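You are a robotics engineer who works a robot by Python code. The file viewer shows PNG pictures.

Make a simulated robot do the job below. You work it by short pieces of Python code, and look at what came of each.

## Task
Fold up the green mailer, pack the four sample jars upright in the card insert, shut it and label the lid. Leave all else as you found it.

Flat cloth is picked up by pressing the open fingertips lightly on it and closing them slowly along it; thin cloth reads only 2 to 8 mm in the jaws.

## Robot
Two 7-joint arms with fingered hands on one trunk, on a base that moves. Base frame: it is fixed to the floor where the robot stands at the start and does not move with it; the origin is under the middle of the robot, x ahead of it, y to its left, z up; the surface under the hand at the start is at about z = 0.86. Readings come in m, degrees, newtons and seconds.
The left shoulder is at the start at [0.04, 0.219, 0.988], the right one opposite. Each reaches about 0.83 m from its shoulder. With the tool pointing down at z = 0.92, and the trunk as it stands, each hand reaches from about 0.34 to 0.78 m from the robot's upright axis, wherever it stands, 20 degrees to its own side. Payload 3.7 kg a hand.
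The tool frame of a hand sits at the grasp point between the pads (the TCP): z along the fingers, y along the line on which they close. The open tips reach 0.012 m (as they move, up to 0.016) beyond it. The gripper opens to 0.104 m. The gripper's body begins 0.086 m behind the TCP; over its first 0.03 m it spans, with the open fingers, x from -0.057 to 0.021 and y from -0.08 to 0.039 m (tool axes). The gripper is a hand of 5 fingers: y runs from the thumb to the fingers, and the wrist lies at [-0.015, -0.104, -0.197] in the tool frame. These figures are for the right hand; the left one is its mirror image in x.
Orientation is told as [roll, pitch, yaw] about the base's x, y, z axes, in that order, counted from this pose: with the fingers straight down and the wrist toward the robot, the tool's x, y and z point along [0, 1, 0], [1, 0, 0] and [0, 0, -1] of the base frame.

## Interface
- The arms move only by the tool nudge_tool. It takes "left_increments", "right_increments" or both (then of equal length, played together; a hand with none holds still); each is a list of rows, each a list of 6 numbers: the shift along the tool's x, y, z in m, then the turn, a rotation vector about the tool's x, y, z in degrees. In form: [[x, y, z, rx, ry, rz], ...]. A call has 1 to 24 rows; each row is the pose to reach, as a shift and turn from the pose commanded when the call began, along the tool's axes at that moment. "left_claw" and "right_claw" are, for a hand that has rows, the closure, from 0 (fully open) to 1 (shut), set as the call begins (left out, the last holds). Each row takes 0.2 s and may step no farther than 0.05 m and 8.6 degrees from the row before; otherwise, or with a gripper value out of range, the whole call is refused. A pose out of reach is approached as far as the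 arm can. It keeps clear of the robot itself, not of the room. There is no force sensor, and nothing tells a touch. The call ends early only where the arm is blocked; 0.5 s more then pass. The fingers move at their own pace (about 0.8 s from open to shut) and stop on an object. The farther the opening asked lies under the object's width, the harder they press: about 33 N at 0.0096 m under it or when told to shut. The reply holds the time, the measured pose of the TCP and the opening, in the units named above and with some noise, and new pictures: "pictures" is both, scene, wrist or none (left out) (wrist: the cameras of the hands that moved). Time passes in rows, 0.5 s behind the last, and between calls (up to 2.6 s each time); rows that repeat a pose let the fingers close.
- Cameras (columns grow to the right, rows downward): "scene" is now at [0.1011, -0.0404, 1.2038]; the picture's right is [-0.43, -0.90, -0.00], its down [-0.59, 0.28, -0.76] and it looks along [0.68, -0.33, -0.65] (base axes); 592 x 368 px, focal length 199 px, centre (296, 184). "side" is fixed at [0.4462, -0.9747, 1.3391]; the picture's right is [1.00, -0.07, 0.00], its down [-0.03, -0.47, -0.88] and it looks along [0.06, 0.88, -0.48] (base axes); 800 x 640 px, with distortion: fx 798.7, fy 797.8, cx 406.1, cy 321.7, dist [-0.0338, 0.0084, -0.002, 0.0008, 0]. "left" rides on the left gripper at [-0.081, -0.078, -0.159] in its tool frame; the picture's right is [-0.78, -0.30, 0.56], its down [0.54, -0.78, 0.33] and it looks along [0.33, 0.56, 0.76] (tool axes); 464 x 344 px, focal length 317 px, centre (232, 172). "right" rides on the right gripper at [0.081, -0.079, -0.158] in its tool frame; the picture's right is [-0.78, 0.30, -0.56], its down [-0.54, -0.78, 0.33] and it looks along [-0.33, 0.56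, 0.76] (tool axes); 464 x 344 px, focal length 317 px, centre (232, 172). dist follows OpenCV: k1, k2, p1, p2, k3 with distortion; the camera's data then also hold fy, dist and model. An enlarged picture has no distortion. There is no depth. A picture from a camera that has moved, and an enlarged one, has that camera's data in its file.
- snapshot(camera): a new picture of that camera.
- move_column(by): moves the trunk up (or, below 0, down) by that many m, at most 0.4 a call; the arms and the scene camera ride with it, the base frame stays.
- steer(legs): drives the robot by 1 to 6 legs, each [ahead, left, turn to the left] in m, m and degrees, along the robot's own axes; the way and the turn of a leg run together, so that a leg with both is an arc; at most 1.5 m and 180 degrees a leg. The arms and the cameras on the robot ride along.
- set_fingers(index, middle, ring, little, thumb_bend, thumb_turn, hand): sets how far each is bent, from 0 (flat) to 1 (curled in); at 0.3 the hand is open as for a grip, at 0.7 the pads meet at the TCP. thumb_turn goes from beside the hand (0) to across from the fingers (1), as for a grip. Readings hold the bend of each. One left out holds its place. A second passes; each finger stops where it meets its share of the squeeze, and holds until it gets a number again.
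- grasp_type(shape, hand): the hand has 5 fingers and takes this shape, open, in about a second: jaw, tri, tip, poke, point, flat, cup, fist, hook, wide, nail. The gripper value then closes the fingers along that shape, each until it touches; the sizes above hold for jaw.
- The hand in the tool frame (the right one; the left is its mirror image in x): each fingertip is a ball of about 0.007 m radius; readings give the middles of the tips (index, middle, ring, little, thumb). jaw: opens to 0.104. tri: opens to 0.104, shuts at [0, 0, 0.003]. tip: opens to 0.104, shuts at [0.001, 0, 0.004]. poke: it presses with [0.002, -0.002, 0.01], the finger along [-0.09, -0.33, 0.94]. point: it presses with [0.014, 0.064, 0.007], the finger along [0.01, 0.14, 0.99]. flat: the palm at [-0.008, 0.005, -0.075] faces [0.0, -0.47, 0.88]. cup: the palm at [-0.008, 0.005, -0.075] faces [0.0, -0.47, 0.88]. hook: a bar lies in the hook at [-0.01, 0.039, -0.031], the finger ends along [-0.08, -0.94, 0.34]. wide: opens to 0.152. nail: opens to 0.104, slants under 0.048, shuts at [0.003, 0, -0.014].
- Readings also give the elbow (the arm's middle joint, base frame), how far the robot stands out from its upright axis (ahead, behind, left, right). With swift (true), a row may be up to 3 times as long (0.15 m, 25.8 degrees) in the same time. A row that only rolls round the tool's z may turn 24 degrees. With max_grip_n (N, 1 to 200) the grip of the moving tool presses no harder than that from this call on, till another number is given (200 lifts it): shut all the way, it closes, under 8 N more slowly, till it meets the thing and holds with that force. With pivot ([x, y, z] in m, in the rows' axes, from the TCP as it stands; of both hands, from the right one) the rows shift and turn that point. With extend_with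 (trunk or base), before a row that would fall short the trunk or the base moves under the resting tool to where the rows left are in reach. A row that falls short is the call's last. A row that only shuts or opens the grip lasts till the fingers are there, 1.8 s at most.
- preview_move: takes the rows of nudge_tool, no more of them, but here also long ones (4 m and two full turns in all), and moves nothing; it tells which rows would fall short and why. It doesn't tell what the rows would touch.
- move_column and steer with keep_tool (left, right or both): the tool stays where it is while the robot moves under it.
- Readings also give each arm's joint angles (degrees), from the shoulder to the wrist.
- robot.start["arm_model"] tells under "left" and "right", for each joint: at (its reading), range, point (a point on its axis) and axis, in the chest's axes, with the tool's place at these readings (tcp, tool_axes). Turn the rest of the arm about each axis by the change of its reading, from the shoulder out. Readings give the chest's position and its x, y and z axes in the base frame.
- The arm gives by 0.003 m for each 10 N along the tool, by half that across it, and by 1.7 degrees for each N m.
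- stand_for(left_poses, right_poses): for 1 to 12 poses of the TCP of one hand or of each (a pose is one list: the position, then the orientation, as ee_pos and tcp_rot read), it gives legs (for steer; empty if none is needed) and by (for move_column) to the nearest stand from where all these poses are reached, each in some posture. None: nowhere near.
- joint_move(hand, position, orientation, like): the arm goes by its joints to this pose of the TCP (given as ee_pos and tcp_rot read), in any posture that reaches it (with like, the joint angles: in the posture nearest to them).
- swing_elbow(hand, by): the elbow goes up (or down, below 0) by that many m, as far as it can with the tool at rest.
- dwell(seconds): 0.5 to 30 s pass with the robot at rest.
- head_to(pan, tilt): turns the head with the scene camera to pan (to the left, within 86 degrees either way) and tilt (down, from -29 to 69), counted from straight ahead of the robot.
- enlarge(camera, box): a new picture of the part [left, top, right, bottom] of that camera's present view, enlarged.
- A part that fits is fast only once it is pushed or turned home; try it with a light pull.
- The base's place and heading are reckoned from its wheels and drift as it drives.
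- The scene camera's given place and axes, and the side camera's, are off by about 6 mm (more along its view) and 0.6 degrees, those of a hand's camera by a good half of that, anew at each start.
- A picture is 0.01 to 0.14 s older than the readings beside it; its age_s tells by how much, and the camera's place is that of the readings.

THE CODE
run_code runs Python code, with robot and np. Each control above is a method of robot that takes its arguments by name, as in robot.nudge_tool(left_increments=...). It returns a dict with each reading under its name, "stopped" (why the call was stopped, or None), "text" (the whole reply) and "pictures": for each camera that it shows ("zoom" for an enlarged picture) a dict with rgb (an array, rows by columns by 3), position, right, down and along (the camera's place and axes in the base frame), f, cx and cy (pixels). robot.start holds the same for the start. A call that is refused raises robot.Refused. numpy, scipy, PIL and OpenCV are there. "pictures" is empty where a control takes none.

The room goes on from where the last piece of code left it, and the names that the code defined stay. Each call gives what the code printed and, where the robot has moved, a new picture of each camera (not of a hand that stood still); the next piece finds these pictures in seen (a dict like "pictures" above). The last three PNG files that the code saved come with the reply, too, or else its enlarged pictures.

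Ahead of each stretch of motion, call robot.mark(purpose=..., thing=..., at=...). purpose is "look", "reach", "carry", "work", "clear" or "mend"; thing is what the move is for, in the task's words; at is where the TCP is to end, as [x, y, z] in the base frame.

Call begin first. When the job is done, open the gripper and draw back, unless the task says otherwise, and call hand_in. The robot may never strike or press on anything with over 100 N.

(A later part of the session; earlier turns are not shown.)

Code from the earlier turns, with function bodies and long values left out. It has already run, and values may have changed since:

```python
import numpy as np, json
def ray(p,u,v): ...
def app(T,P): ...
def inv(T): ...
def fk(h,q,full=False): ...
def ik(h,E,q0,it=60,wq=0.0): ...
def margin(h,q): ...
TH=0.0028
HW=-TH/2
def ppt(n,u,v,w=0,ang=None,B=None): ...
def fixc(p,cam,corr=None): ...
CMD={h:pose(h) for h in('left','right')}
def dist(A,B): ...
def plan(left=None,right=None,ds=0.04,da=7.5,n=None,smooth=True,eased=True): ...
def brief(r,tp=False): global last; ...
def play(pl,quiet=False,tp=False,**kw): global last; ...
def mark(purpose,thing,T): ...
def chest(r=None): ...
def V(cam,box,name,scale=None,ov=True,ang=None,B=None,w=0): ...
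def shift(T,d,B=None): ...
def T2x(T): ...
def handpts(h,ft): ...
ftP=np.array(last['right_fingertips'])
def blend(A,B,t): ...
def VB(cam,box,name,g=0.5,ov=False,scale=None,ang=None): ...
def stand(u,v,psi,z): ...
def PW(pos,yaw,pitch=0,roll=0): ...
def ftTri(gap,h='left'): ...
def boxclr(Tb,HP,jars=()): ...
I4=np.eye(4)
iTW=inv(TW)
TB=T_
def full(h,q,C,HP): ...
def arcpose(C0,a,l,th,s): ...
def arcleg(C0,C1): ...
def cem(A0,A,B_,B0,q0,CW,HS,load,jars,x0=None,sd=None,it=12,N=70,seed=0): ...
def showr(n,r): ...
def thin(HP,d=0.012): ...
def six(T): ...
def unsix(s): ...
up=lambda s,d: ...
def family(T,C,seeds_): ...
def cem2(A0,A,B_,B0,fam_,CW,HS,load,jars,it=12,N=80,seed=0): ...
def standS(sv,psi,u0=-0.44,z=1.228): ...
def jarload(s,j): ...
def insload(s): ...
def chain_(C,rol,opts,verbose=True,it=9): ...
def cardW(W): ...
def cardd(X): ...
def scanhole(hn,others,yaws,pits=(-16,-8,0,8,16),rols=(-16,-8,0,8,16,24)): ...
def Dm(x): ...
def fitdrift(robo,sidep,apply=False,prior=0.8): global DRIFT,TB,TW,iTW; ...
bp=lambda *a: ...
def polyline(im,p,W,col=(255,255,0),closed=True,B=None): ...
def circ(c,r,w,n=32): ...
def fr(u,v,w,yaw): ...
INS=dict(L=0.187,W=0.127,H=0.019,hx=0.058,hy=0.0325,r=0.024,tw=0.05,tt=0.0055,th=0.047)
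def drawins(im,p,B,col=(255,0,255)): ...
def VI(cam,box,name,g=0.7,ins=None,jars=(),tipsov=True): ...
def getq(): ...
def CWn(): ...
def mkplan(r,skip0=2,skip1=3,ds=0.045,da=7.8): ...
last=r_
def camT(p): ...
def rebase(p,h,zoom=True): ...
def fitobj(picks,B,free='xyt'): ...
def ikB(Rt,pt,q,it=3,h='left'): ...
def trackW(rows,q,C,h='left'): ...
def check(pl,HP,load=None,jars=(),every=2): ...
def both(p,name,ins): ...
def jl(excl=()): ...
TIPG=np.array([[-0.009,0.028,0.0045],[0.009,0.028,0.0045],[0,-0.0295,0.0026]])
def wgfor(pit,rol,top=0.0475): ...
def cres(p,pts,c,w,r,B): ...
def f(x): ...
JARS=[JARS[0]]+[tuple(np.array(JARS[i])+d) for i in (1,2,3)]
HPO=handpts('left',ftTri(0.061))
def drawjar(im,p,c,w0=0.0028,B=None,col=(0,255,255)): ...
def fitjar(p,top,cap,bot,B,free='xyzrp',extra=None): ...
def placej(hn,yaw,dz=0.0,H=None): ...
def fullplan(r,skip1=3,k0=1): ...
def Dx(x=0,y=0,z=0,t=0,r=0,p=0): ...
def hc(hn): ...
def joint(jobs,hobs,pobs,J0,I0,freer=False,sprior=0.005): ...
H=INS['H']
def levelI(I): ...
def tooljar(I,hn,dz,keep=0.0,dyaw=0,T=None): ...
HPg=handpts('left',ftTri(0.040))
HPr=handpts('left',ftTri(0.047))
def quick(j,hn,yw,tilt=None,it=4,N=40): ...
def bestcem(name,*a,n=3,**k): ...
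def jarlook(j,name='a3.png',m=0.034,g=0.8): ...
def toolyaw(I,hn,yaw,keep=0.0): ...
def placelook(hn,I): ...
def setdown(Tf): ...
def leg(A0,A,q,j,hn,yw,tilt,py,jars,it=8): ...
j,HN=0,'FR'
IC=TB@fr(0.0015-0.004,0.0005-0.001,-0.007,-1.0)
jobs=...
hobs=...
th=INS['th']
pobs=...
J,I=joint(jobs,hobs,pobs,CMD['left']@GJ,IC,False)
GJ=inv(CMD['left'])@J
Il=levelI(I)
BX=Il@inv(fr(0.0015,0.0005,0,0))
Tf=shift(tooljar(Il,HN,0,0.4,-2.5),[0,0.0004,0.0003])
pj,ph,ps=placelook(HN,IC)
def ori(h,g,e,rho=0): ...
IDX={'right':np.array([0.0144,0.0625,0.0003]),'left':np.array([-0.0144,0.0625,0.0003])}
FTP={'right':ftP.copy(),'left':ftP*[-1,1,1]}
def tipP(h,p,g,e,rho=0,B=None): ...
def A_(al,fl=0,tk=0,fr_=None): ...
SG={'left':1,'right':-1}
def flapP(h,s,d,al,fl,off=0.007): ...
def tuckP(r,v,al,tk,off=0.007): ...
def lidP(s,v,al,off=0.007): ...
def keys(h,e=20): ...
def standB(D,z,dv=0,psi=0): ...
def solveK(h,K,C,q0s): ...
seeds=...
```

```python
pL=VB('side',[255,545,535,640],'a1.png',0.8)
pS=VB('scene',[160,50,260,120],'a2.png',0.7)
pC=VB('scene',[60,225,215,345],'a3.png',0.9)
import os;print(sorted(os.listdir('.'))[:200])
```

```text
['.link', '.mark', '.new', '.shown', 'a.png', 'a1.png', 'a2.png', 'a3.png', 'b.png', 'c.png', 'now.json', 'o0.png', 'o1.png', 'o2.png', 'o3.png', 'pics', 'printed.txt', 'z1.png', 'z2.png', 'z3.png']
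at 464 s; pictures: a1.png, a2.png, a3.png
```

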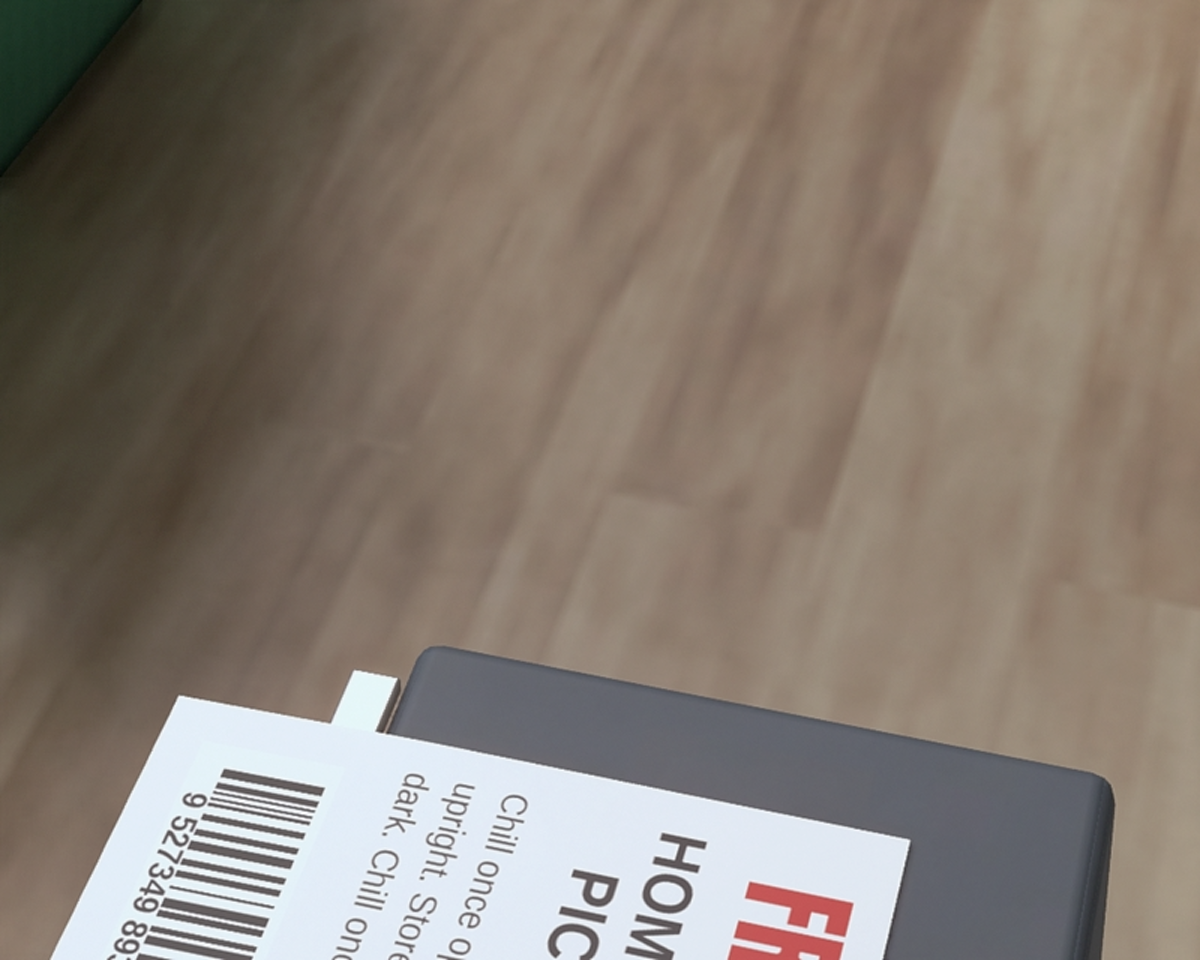

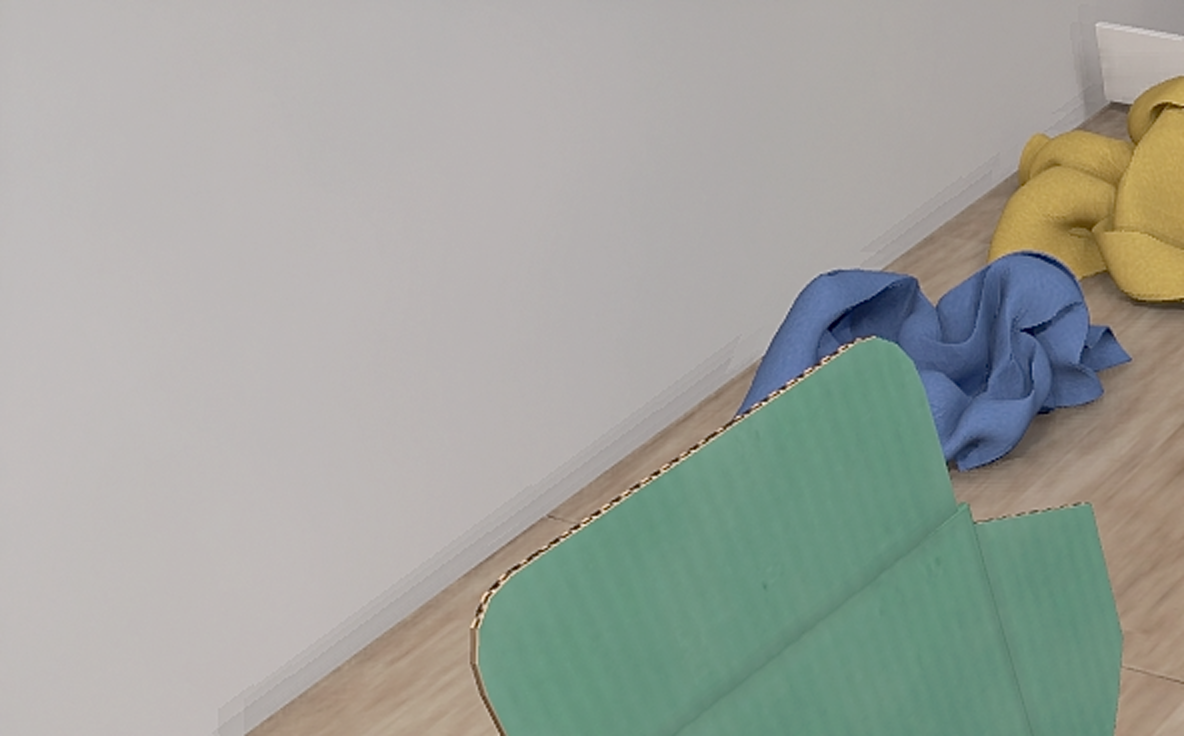

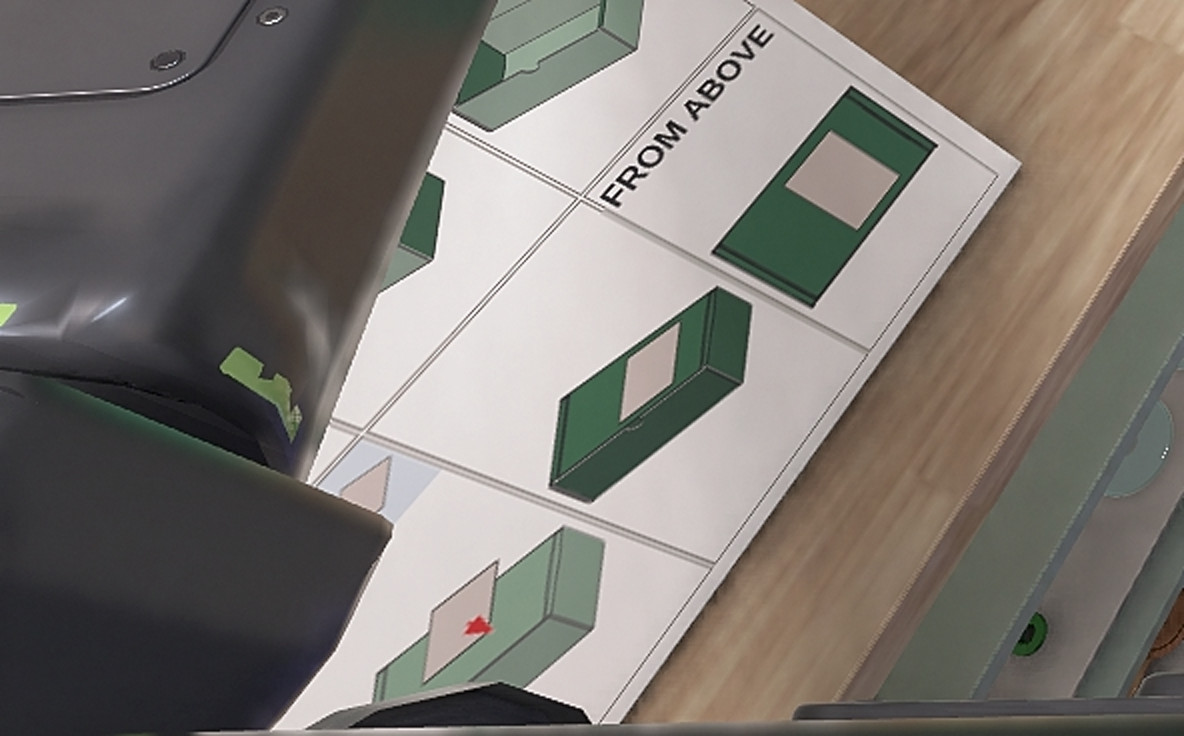

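```python
JARS[0]=None
Cs=CMD['left'].copy();C0=chest();C1=standB(0.595,1.224,-0.015);C1[2,3]=C0[2,3]
leg_=arcleg(C0,C1);print(leg_,np.round(T2x(iTW@C0),3),np.round(T2x(iTW@C1),3))
def sweep(qL,qR,leg,HL,HR):
    o=[]
    for s in np.linspace(0,1,11):
        C=arcpose(C0,*leg,s);f=full('left',qL,C,HL);g=full('right',qR,C,HR);o.append(np.r_[f[:4],g[:4],1000*(iTW@C)[0,3]])
    return np.array(o)
HPP={h:handpts(h,FTP[h]) for h in SG}
pl0=[shift(Cs,d) for d in ([0,0,0.0005],[0,0,0.008],[0,0,0.026],[-0.001,0.002,0.052])]
qR=np.array(last['right_joint angles'])
for rel,w,yaw,pit,rol in [((0.50,0.13),0.24,-20,30,0),((0.50,0.13),0.26,-35,40,20),((0.52,0.14),0.26,-40,50,35),((0.48,0.12),0.24,-30,40,30)]:
    p=app(iTW@C0,[rel[0],rel[1],0]);Te=PW([p[0],p[1],w],yaw-66,pit,0)@Dx(t=-rol)
    CMD['left']=pl0[-1];pl=plan(left=[blend(shift(pl0[-1],[0,0,0.05]),Te,0.3),Te]);CMD['left']=Cs
    rows=pl0+pl['left'];q=check({'left':rows},HPO,None,[],every=40);S=sweep(q,qR,leg_,HPO,HPP['right']);print(S.min(0).astype(int),S[:,-1].max(),'self',np.round(app(inv(C0),Te[:3,3]),2),np.round(app(inv(C0),CMD['right'][:3,3]),2))
```

```text
[0.10385941415334439, -0.5462275942033675, 61.5408072241388] [ -0.434   0.472 -66.049] [-0.654 -0.01  -4.508]
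[ -0.098  -0.095   0.035 -50.027   8.606  -8.642] [  81   18 -106   71   38  -56   98] [ 42  59 261   1  41 999 999 999 999] e0
[ -0.112   0.068   0.24  -86.     30.      0.   ] [ 103   58 -106  131   25  -52   82] [ 71 190 155 114  13 999 999 999 999] e0
12 rows; min armC,armB,hC,hB,mg,hJ,ldC,ldB,ldJ [ 42  59 155   1  13 999 999 999 999]
[  71  190  155  114  546  290  431  139 -656] -433.97950276783916 self [ 0.5   0.13 -0.12] [ 0.41 -0.2  -0.19]
[ -0.098  -0.095   0.035 -50.027   8.606  -8.642] [  81   18 -106   71   38  -56   98] [ 42  59 261   1  41 999 999 999 999] e0
[ -0.112   0.068   0.26  -75.586  37.159 -16.013] [  96   63 -101  133   12  -47   98] [ 49 184 132 112  11 999 999 999 999] e0
12 rows; min armC,armB,hC,hB,mg,hJ,ldC,ldB,ldJ [ 42  59 132   1  11 999 999 999 999]
[  49  184  132  112  546  290  431  139 -656] -433.97950276783916 self [ 0.5   0.13 -0.1 ] [ 0.41 -0.2  -0.19]
[ -0.098  -0.095   0.035 -50.027   8.606  -8.642] [  81   18 -106   71   38  -56   98] [ 42  59 261   1  41 999 999 999 999] e0
[ -0.095   0.054   0.26  -58.552  38.866 -34.355] [ 86  64 -97 130  -3 -47 118] [ 22 158 108  89  14 999 999 999 999] e0
12 rows; min armC,armB,hC,hB,mg,hJ,ldC,ldB,ldJ [ 22  59 108   1  14 999 999 999 999]
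[  22  158  108   89  546  290  431  139 -656] -433.97950276783916 self [ 0.52  0.14 -0.1 ] [ 0.41 -0.2  -0.19]
[ -0.098  -0.095   0.035 -50.027   8.606  -8.642] [  81   18 -106   71   38  -56   98] [ 42  59 261   1  41 999 999 999 999] e0
[ -0.129   0.082   0.24  -58.995  33.826 -22.76 ] [  94   56 -103  139    8  -70  113] [ 44 208 167 135   5 999 999 999 999] e0
12 rows; min armC,armB,hC,hB,mg,hJ,ldC,ldB,ldJ [ 42  59 167   1   5 999 999 999 999]
[  44  208  167  135  546  290  431  139 -656] -433.97950276783916 self [ 0.48  0.12 -0.12] [ 0.41 -0.2  -0.19]
at 464 s; pictures: none, as the robot has not moved
```

```python
p=app(iTW@C0,[0.51,0.13,0]);Te=PW([p[0],p[1],0.235],-25-66,30,0)
CMD['left']=pl0[-1];plr=plan(left=[blend(shift(pl0[-1],[0,0,0.05]),Te,0.3),Te]);CMD['left']=Cs
qL=check({'left':pl0+plr['left']},HPO,None,[],every=40)
def edgeP(h,s,al,fl): return flapP(h,s,0.059,al,fl,-TH/2)
def hookpts(h,al=95,fend=94,s=0.088):
    sg=SG[h];o=[]
    for f in(0,12,24,36): o.append((edgeP(h,s-0.0,al,f)+[0.0158,-sg*0.0044,-0.004],55-f*0.05))
    for f in(48,62,78,fend): o.append((flapP(h,s-0.004,0.045,al,f),52-(f-48)*0.15))
    return o
EE=22
def seqH(h):
    sg=SG[h];hp=hookpts(h);p0=hp[0][0]
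    S=[('pre',tipP(h,p0+[-0.07,sg*0.045,0.005],52,EE)),('side',tipP(h,p0+[0.008,sg*0.028,0],55,EE)),('behind',tipP(h,p0+[0.009,sg*0.004,0],55,EE))]
    S+=[('f%d'%i,tipP(h,p_,g,EE)) for i,(p_,g) in enumerate(hp)]
    S+=[('a%d'%a,tipP(h,flapP(h,0.086,0.043,a,94),45,EE)) for a in(80,64,48)]
    return S
def sim(h,T0,q0,S,C,show=True):
    q=np.array(q0,float);out=[]
    for n,T in S:
        N=int(max(dist(T0,T)[0]/0.02,dist(T0,T)[1]/4))+1;Q=trackW([blend(T0,T,(i+1)/N) for i in range(N)],q,C,h);q=Q[-1];T0=T
        e=np.linalg.norm((C@fk(h,q))[:3,3]-T[:3,3]);out.append((n,q,min(margin(h,x).min() for x in Q),e,abs(Q[:,5]).min()))
        if show: print(h[0],n,np.round(q).astype(int),'mg %.0f e %.0f'%(out[-1][2],1e3*e),'elb',np.round(app(iTW@C,fk(h,q,True)[1][3]),2))
    return out
for z in(1.10,):
    C2=standB(0.595,z,-0.015)
    for h,T0,q0 in(('left',Te,qL),('right',CMD['right'],qR)):
        S=seqH(h);S=[S[i] for i in(0,1,3,7,10,13)]
        if h=='right': S+=[('tk0',tipP(h,tuckP(0.05,-0.04,48,0),45,15,30)),('tk1',tipP(h,tuckP(0.045,-0.04,48,100),45,20,30)),('tk2',tipP(h,tuckP(0.04,-0.04,18,100),45,20,30))]
        else: S+=[('l0',tipP(h,lidP(0.11,0.05,48),50,25,30)),('l1',tipP(h,lidP(0.11,0.05,0),50,40,40))]
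        sim(h,C2@inv(C0)@T0,q0,S,C2)
```

```text
[ -0.098  -0.095   0.035 -50.027   8.606  -8.642] [  81   18 -106   71   38  -56   98] [ 42  59 261   1  41 999 999 999 999] e0
[ -0.108   0.059   0.235 -91.     30.      0.   ] [ 103   59 -106  128   26  -43   77] [ 66 171 138 104  16 999 999 999 999] e0
12 rows; min armC,armB,hC,hB,mg,hJ,ldC,ldB,ldJ [ 42  59 138   1  16 999 999 999 999]
l pre [ 76  63 -81 120  18 -46 148] mg 17 e 0 elb [-0.42  0.47  0.2 ]
l side [ 79  53 -83 101  24 -36 141] mg 26 e 0 elb [-0.37  0.43  0.2 ]
l f0 [ 78  50 -81 103  21 -41 143] mg 29 e 0 elb [-0.36  0.42  0.19]
l f4 [ 74  50 -78 114  16 -54 147] mg 25 e 0 elb [-0.37  0.42  0.18]
l f7 [ 71  40 -75 117  10 -72 151] mg 21 e 0 elb [-0.34  0.38  0.16]
l a48 [ 60  42 -75 126  -2 -77 154] mg 18 e 0 elb [-0.37  0.39  0.12]
l l0 [ 67  45 -83 119 -14 -55 139] mg 19 e 0 elb [-0.36  0.4   0.14]
l l1 [ 66  50 -92 124 -14 -53 127] mg 20 e 0 elb [-0.38  0.42  0.15]
r pre [ 28  15  -7 121  18 -72  83] mg 16 e 0 elb [-0.48 -0.32 -0.02]
r side [ 37  13 -10 101  22 -62  78] mg 28 e 0 elb [-0.43 -0.32  0.  ]
r f0 [ 37  10 -13 103  18 -63  81] mg 33 e 0 elb [-0.43 -0.3  -0.  ]
r f4 [ 32   8 -15 114   8 -70  87] mg 30 e 0 elb [-0.45 -0.28 -0.02]
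r f7 [ 32   2 -24 116  -9 -75  96] mg 25 e 0 elb [-0.45 -0.25 -0.02]
r a48 [ 19   4 -27 124 -14 -71  99] mg 20 e 0 elb [-0.51 -0.25 -0.06]
r tk0 [ 24  10 -37 128 -23 -56  91] mg 16 e 0 elb [-0.49 -0.28 -0.04]
r tk1 [ 15  13 -38 126 -28 -51  94] mg 17 e 0 elb [-0.54 -0.3  -0.06]
r tk2 [  4  13 -38 121 -40 -38 102] mg 19 e 0 elb [-0.6  -0.29 -0.07]
at 464 s; pictures: none, as the robot has not moved
```

```python
pF=VB('side',[0,100,240,440],'a1.png',0.8)
ps0=fixc(robot.snapshot(camera='side')['pictures']['side'],'side')
for uv in[(0,347),(14,341),(32,335),(80,297)]:
    o,d=ray(ps0,*uv);X=o-d*o[2]/d[2];print(uv,np.round(app(iTW,X),2))
print(np.round(app(iTW,[0,0,0]),3),{k:v for k,v in last.items() if 'out' in k or 'stand' in k})
```

```text
(0, 347) [-1.58  1.28 -0.86]
(14, 341) [-1.57  1.33 -0.86]
(32, 335) [-1.53  1.38 -0.86]
(80, 297) [-1.54  1.67 -0.86]
[-0.44   0.193 -0.863] {"left joints allow a turn about the tool's z of": [50.0, -60.0], 'stands out': [0.711, 0.295, 0.376, 0.521]}
at 464 s; pictures: a1.png
```

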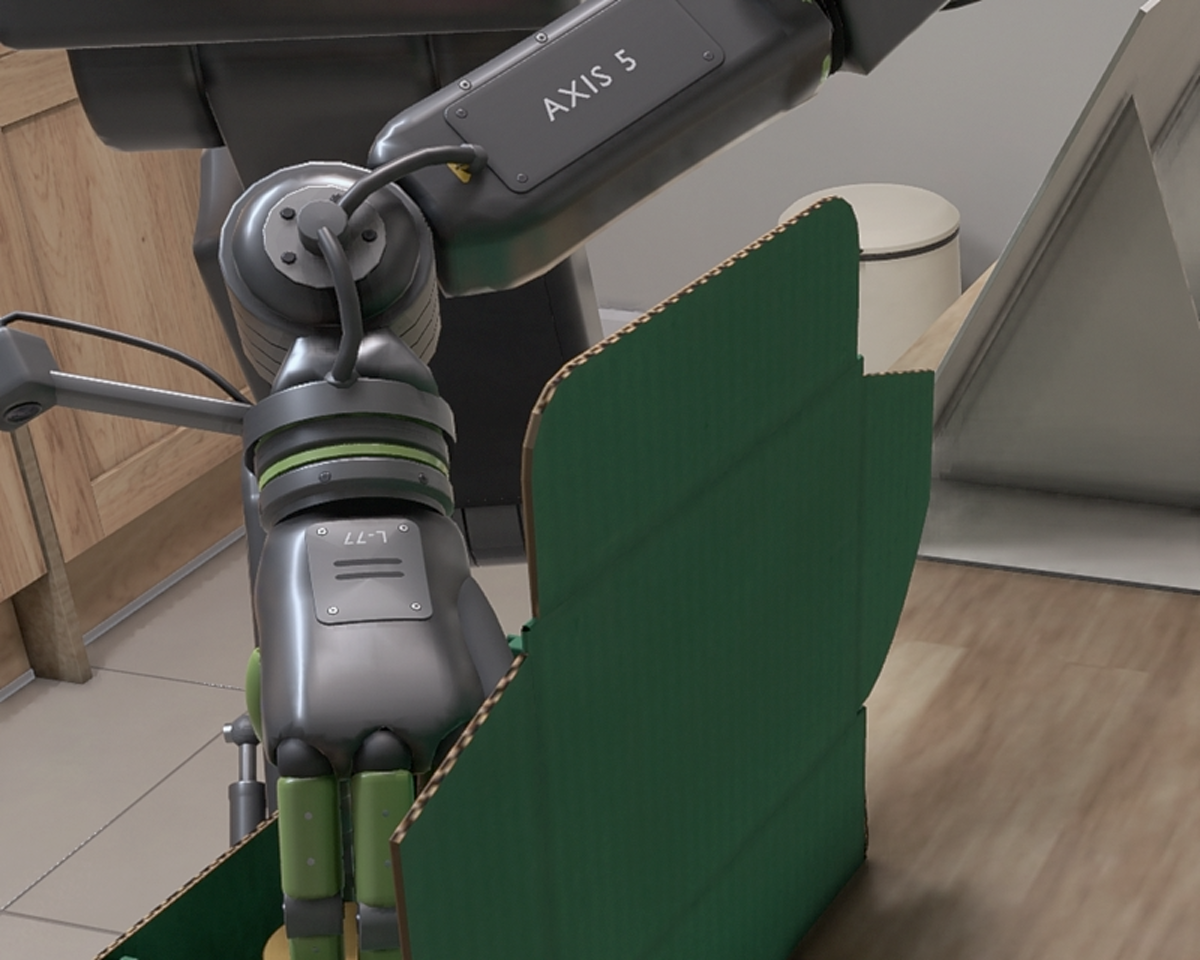

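```python
rows=pl0[:3]+plan(left=[pl0[-1]])['left'][:0]+[pl0[-1]]+plr['left']
# drop the slow first row of the retreat so that the lift flows on
rows=pl0+plr['left'][1:] if dist(pl0[-1],plr['left'][1])[0]<0.049 and dist(pl0[-1],plr['left'][1])[1]<8.4 else rows
print([round(1e3*boxclr(inv(BX)@T,handpts('left',ftTri(0.05)),['BR','FL','BL'])[0],1) for T in rows[:8]],len(rows))
mark('clear','sample jar',rows[-1])
r=play({'left':rows},left_claw=0.52)
p1=VB('scene',[222,130,296,196],'a1.png',0.7)
qL=getq();qR=np.array(last['right_joint angles']);C0=chest();C1=standB(0.595,1.224,-0.015);C1[2,3]=C0[2,3];leg_=arcleg(C0,C1);print(leg_);print(sweep(qL,qR,leg_,HPO,HPP['right']).astype(int))
```

```text
[np.float64(5.7), np.float64(6.3), np.float64(9.2), np.float64(23.1), np.float64(36.9), np.float64(67.2), np.float64(72.4), np.float64(77.4)] 12
t=467.5 stop=None chest z 1.226
 left [-0.0541  0.0997  0.238 ] rpy [ -0.1 -30.  -86.3] err(mm,deg) [2.4 3.4 3. ] [-0.   0.1  0.2] gap 0.0495 tri q [ 102.   60. -105.  128.   27.  -44.   76.] elb [0.11 0.53 0.39]
 right [-0.3983  0.0293  0.1758] rpy [-3.4 12.3  0.3] err(mm,deg) [ 0.1 -1.2  0.9] [ 0.2  0.  -0. ] gap 0.0961 point q [  48.   46.  -30.  119.   76. -101.  -10.] elb [-0.7   0.08  0.23]
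[0.10216709709957938, -0.5478220615429527, 61.547175170056285]
[[  64  174  135  103  543  403  429  267 -431]
 [  70  187  153  109  559  396  444  262 -475]
 [  85  199  172  116  572  387  458  255 -516]
 [ 114  211  191  124  584  375  471  245 -552]
 [ 153  223  210  127  595  361  482  232 -583]
 [ 197  235  219  128  604  346  493  218 -609]
 [ 227  246  222  130  611  333  502  202 -629]
 [ 243  255  226  132  616  320  509  185 -644]
 [ 259  260  230  134  620  308  515  168 -653]
 [ 274  261  233  137  621  298  519  152 -656]
 [ 289  262  237  141  620  289  521  137 -653]]
at 468 s; pictures: scene, left, side, a1.png
```

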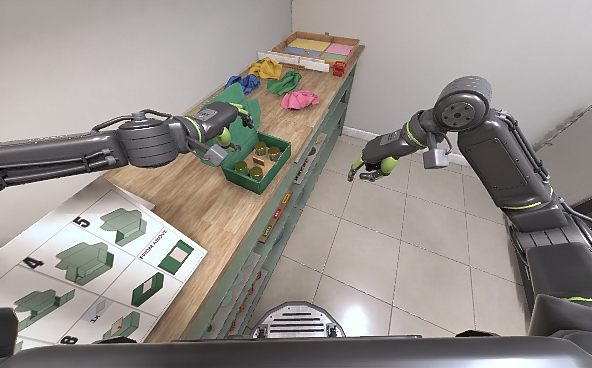

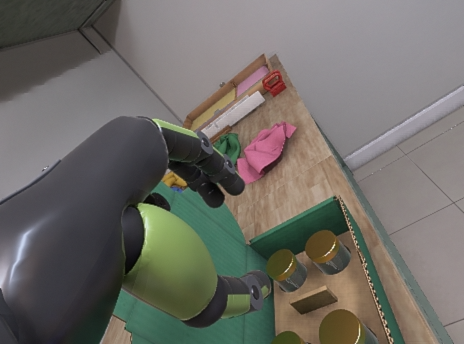

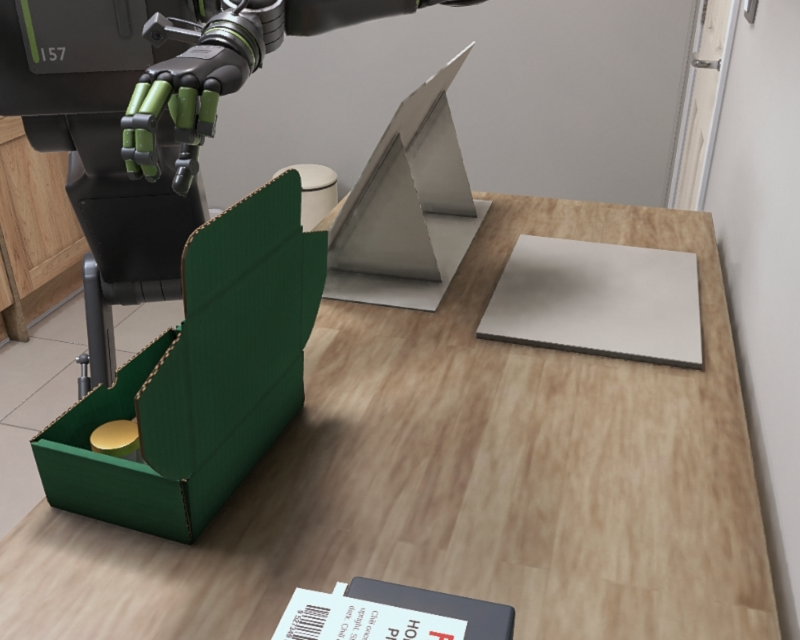

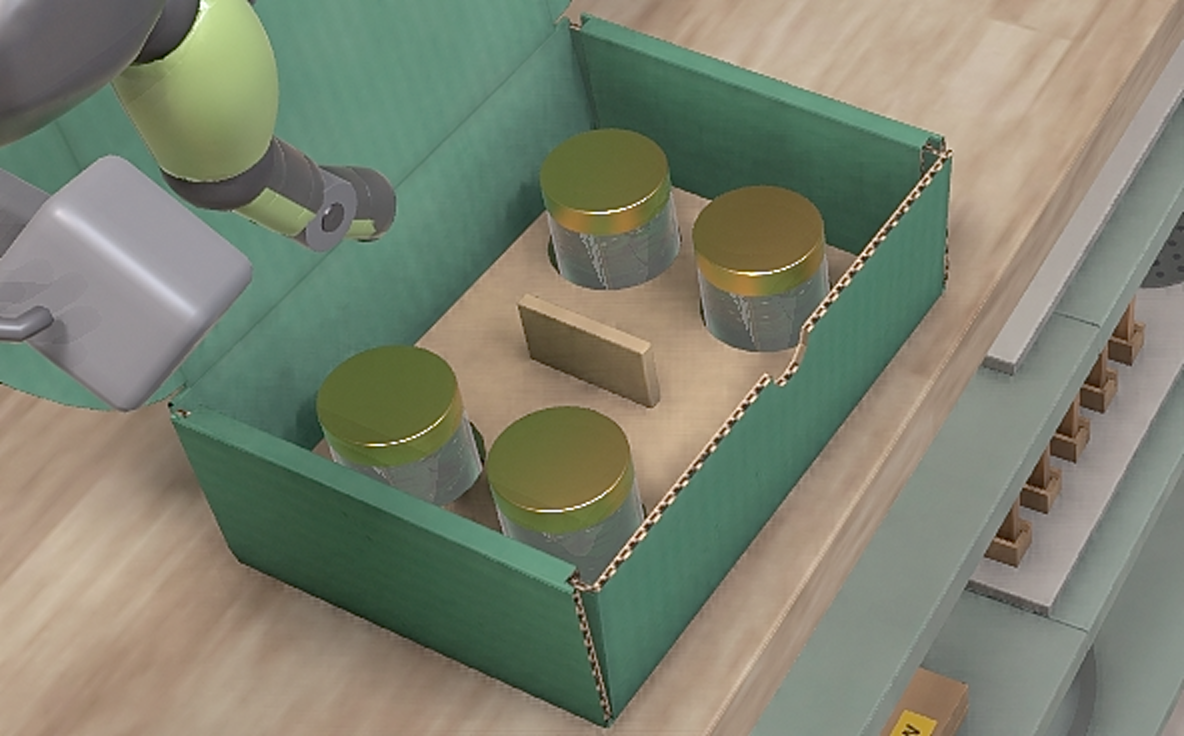

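```python
Cold=chest();Tgoal=seqH('left')[2][1]
mark('reach','lid flaps of the mailer',Tgoal)
r=robot.steer(legs=[leg_]);print(r['stopped'],r['text'][:300])
last=r;Cn=chest(r);Dr=Cn@inv(Cold)
def flat(D):
    T=fr(D[0,3],D[1,3],0,np.degrees(np.arctan2(D[1,0],D[0,0])));return T
print(np.round(T2x(iTW@Cn),3),Cn[2,3])
r=robot.move_column(by=-0.125);last=r
r=robot.grasp_type(shape='point',hand='left');last=r
Cn=chest(r)
for h in SG: CMD[h]=Cn@inv(Cold)@CMD[h]
brief(r,True)
p1=V('scene',[200,50,400,190],'a1.png');p2=V('side',[0,120,400,560],'a2.png')
```

```text
None clock: 471.4
left_ee_pos: [0.2573, -0.191, 1.1006]
left_tcp_rot: [-0.3, -30.1, -46.8]
left_finger_gap: 0.0495
left_shape: tri
left_bend: [0.51, 0.51, 0.95, 0.96, 0.5, 1.0]
left_fingertips: [[-0.0089, 0.032, 0.004], [0.0084, 0.0317, 0.0037], [0.025, -0.0069, -0.0555], [0.0365, -0.0082, -0.0629], [0.0
[-0.652 -0.005 -4.091] 1.2268
t=475.1 stop=None chest z 1.101
 left [-0.087   0.1255  0.1123] rpy [ -0.3 -30.1 -24.5] err(mm,deg) [-0.8  4.3  1.9] [-0.3  0.1 -0.1] gap 0.0002 point q [ 101.   60. -105.  128.   27.  -44.   76.] elb [-0.39  0.47  0.27]
    bend [0.26, 0.97, 0.97, 0.96, 1.0, 0.61] tips(tool) [[-0.0138, 0.0654, -0.0003], [0.0097, -0.0076, -0.053], [0.026, -0.0095, -0.0576], [0.0378, -0.0106, -0.0623], [-0.0177, 0.0336, -0.0266]]
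    tips(box) [[-0.0414, 0.0896, 0.1454], [-0.1131, 0.1483, 0.1543], [-0.1098, 0.1648, 0.1572], [-0.1079, 0.1769, 0.1607], [-0.08, 0.103, 0.1522]]
 right [-0.1859 -0.2115  0.0508] rpy [-3.7 12.3 62.4] err(mm,deg) [ 3.  -0.   0.5] [-0.1 -0.1  0.2] gap 0.0961 point q [  49.   46.  -30.  119.   76. -100.  -10.] elb [-0.37 -0.45  0.1 ]
    bend [0.29, 1.0, 1.0, 1.0, 0.99, 0.87] tips(tool) [[0.0143, 0.062, 0.0003], [-0.01, -0.0072, -0.0575], [-0.025, -0.0086, -0.0619], [-0.0367, -0.0102, -0.0669], [0.0179, 0.0308, -0.0262]]
    tips(box) [[-0.1706, -0.1515, 0.0364], [-0.1779, -0.2097, 0.109], [-0.1649, -0.2167, 0.1146], [-0.155, -0.2223, 0.1205], [-0.1868, -0.1711, 0.0686]]
at 475 s; pictures: scene, right, left, side, a1.png, a2.png
```

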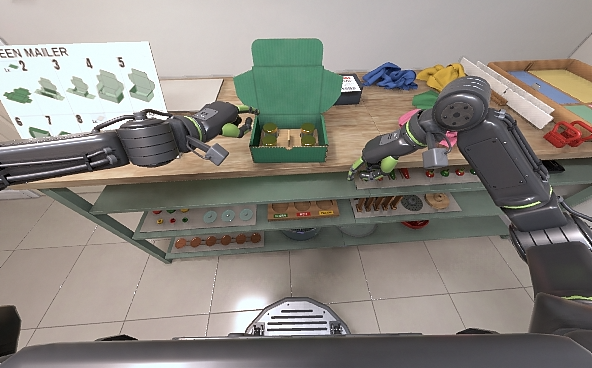

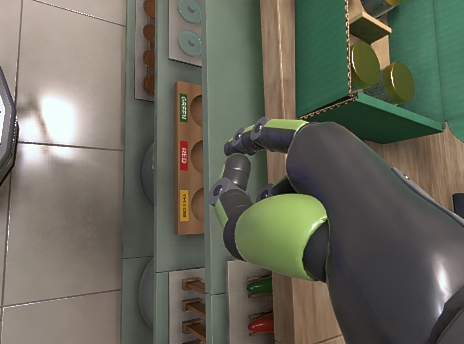

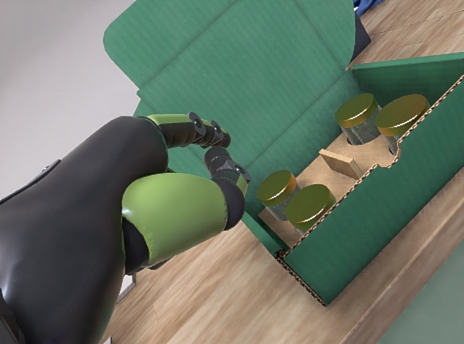

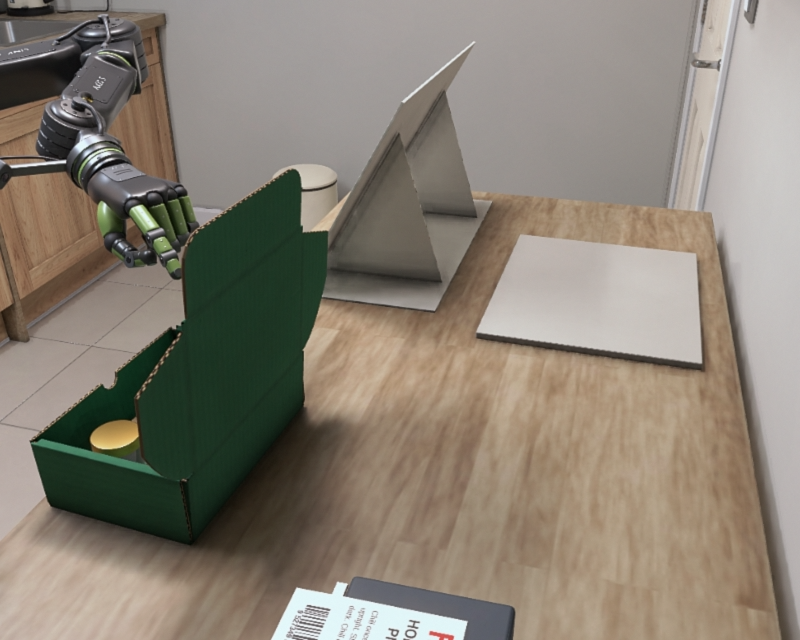

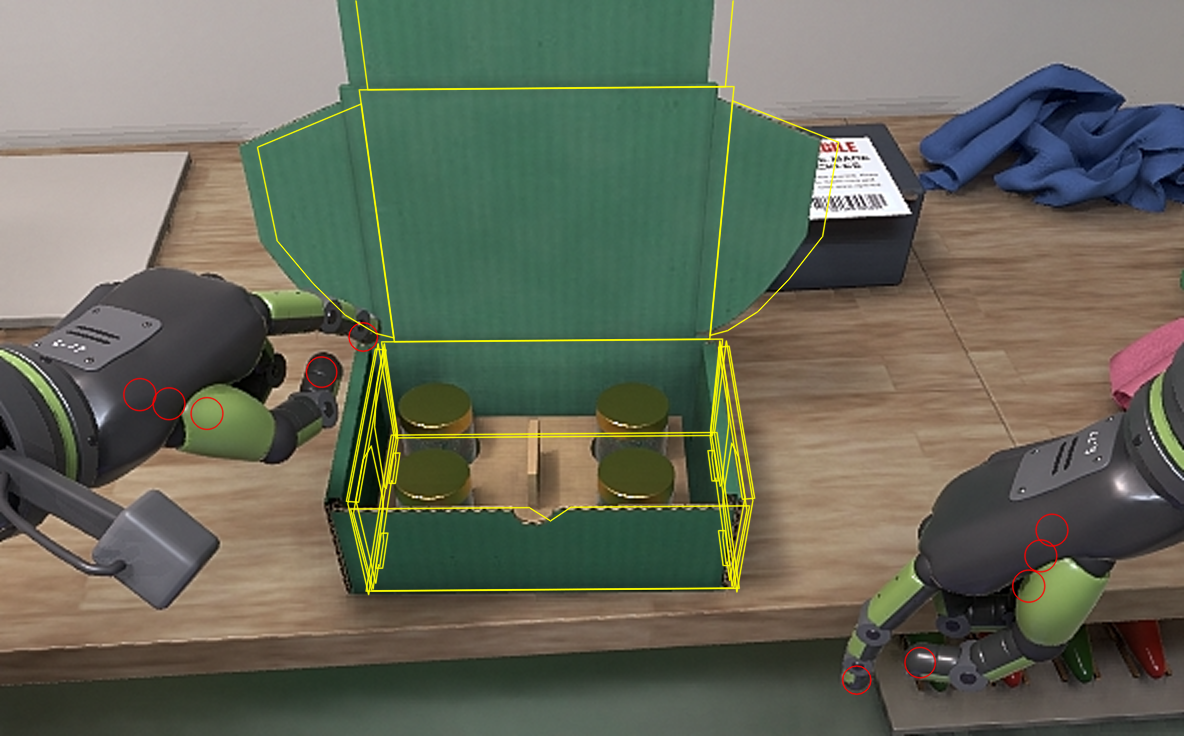

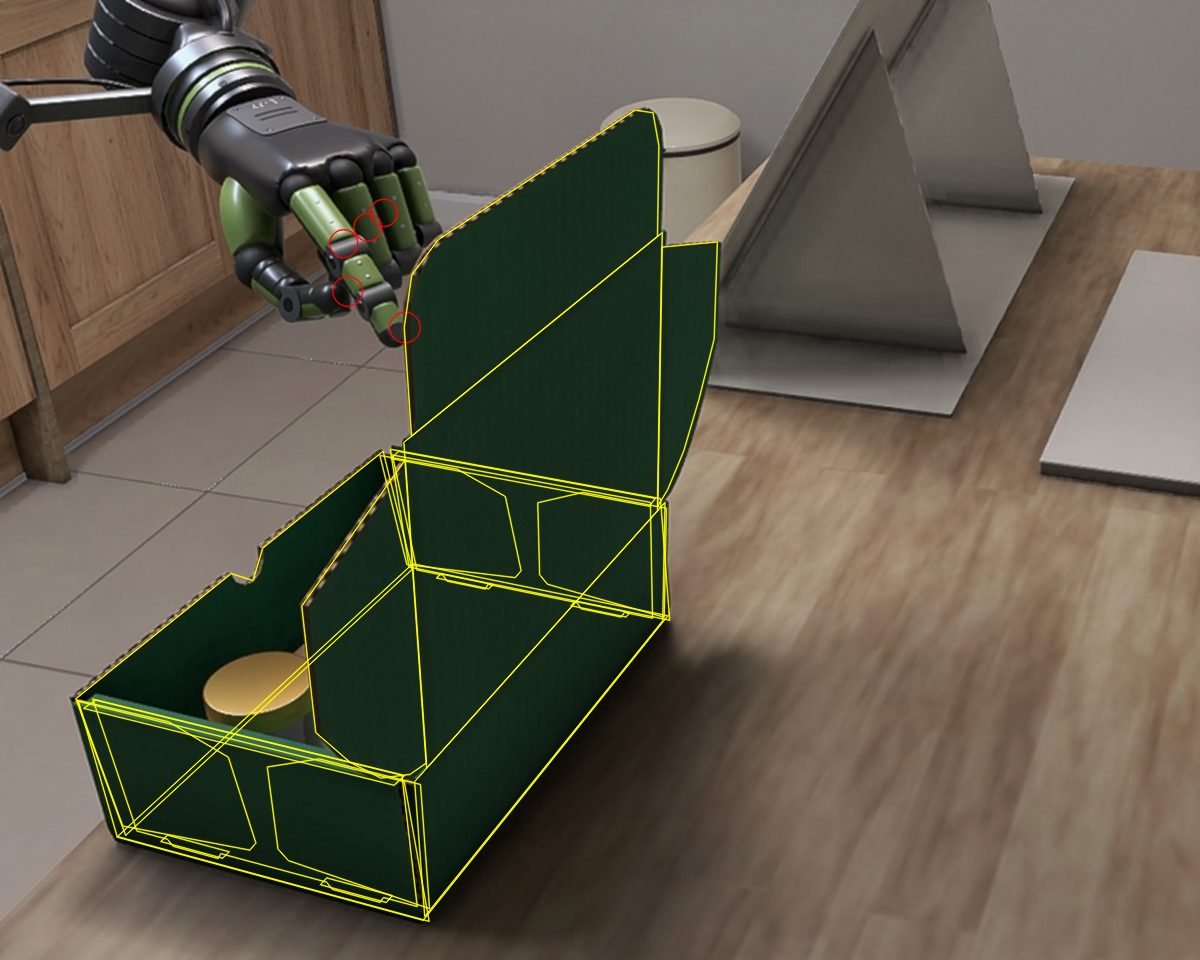

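```python
p1=VB('scene',[225,55,350,170],'a1.png',0.7);p3=VB('left',[90,0,464,320],'a2.png',0.7);p4=VB('right',[270,0,464,170],'a3.png',0.7)
```

```text
at 475 s; pictures: a1.png, a2.png, a3.png
```

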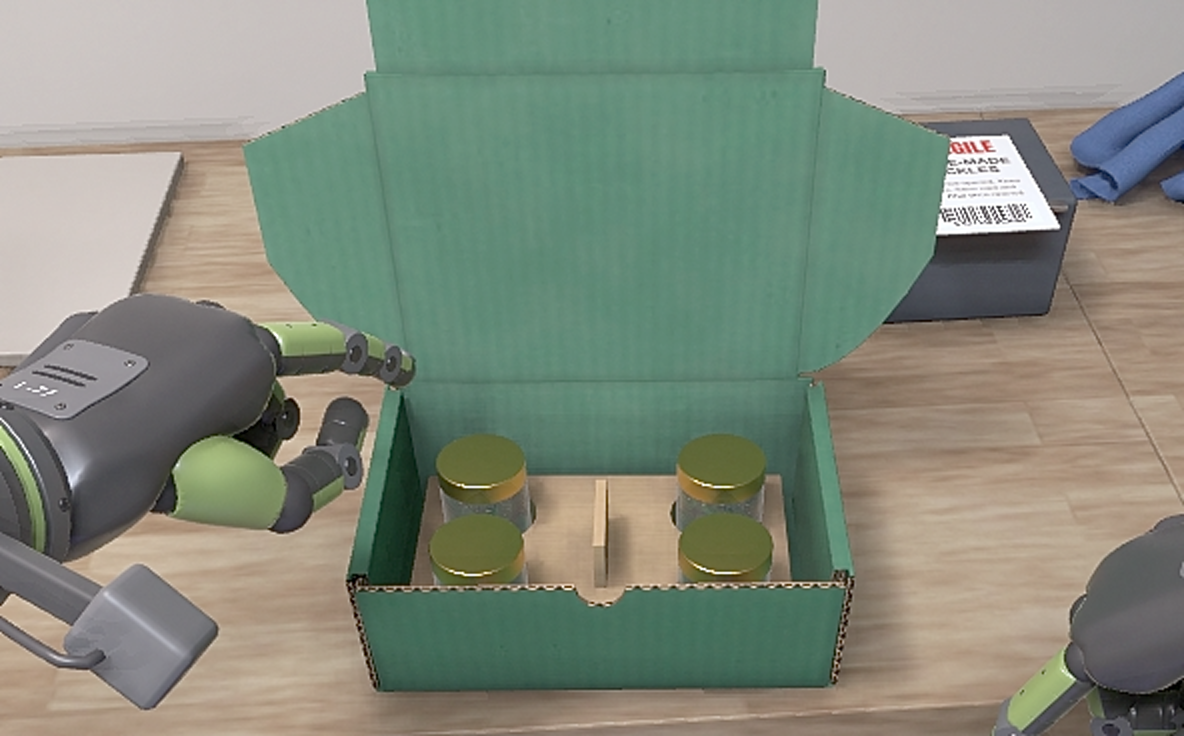

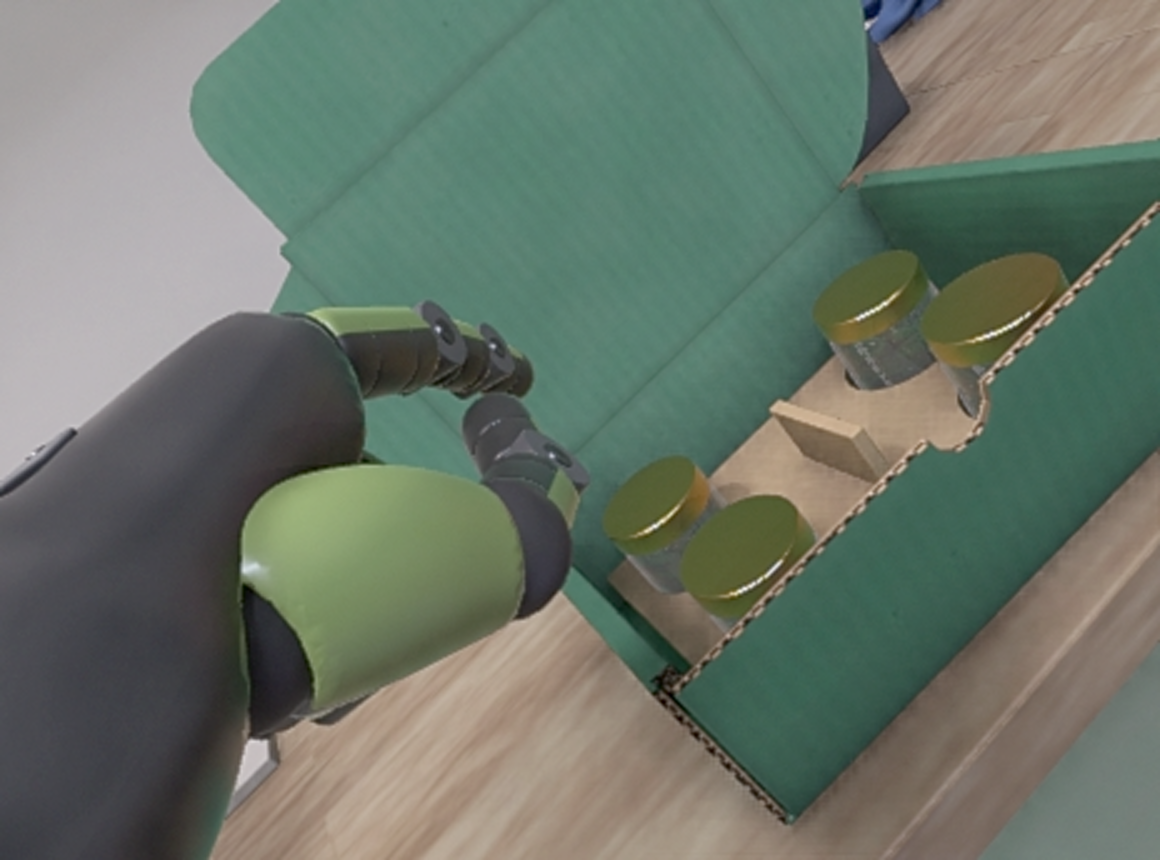

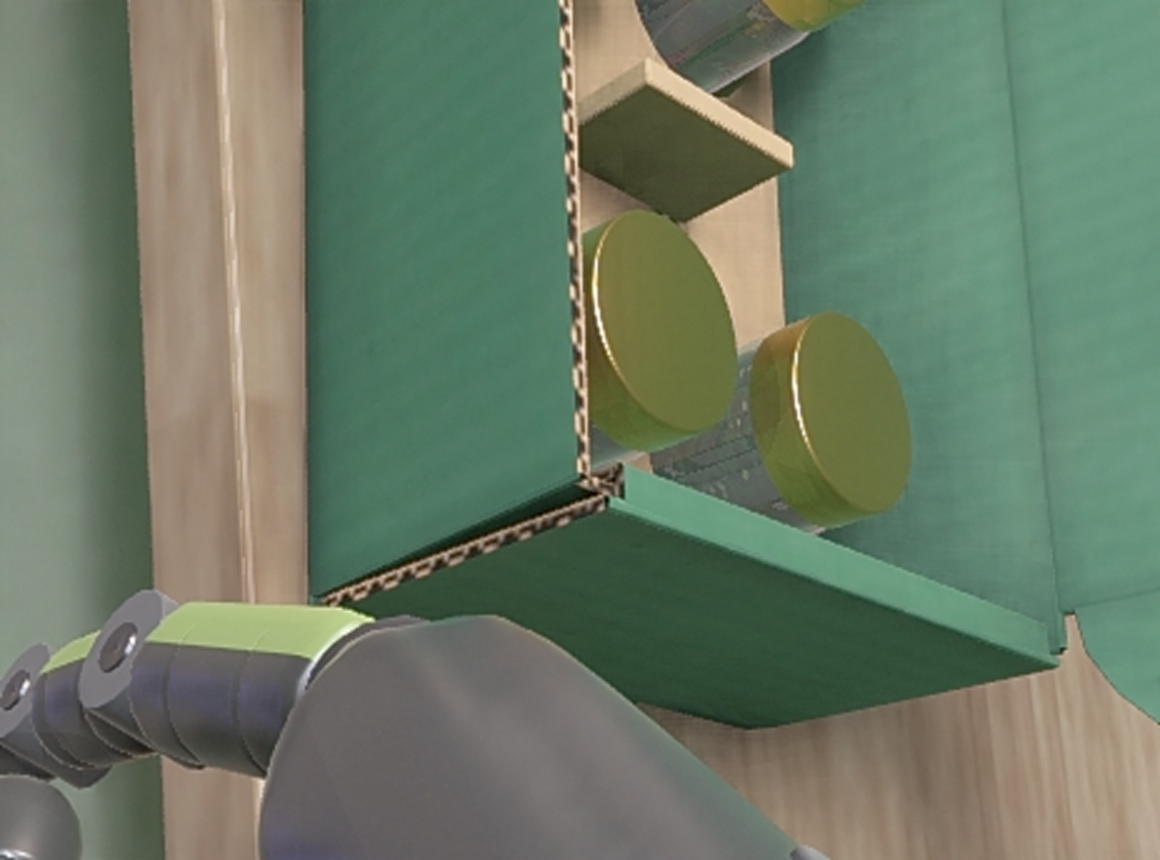

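```python
m=HW
robo=[(p1,244,147,ppt('lfL',0.2523,0.1561,m),1),(p1,949,137,ppt('lfR',0.2523,-0.1561,m),1),(p1,267,262,ppt('lfL',0.2022,0.1561,m),1),(p1,934,254,ppt('lfR',0.2022,-0.1561,m),1),
(p1,378,690,ppt('fw',-0.0717,0.1051,-0.0028),1),(p1,832,686,ppt('fw',-0.0717,-0.1051,-0.0028),1),(p1,356,590,ppt('fw',-0.1397,0.1051,m),1),(p1,846,585,ppt('fw',-0.1397,-0.1051,m),1),
(p3,791,822,ppt('fw',-0.0717,0.1051,-0.0028),1),(p3,675,695,ppt('fw',-0.1397,0.1051,m),1),(p3,925,445,ppt('fw',-0.1397,0.011,m),1),(p3,985,380,ppt('fw',-0.1397,-0.011,m),1),(p3,281,250,ppt('lid',0.2796,0.0985,m),1),
(p4,309,602,ppt('fw',-0.0717,-0.1051,-0.0028),1),(p4,583,482,ppt('fw',-0.1397,-0.1051,m),1),(p4,750,729,app(TB,[0.0717,-0.1095,-0.002]),0.5),(p4,1072,614,ppt('lfR',0.1424,-0.0971,m),1)]
for sub in(robo[:8],robo[8:13],robo[13:]): fitdrift(sub,[])
fitdrift(robo,[],True)
print(np.round(T2x(iTW@TB),4))
```

```text
[0.0002 0.0087 0.3399] [-0.2 -0.2  0.2  0.7  0.9 -0.7 -1.  -0.5  3.5  1.1 -2.5  0.5  0.7  0.2 -0.7 -0.1  0.4]
[-0.0036  0.01   -0.424 ] [ 1.4 -0.5 -0.9 -0.1  0.4 -0.4 -0.2  1.6 -0.2  0.3 -0.5]
[0.0001 0.0087 0.4357] [ 0.  -0.3  0.4  0.  -0.7  0.5 -0.2  0.   0.5]
[-0.0003  0.0089  0.3446] [-0.5 -0.   0.2  0.9  0.6 -0.5 -1.1 -0.2  3.3  1.4 -2.6  0.8  0.5  0.5 -0.8  0.2  1.8 -3.2 -0.2 -2.5 -0.4 -2.6 -1.3 -0.4 -0.3  0.3 -0.4 -0.7  0.1 -0.4 -0.9  0.5 -0.4 -0.1  0.4]
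[-0.0594 -0.0414 -4.508 ]
at 475 s; pictures: none, as the robot has not moved
```

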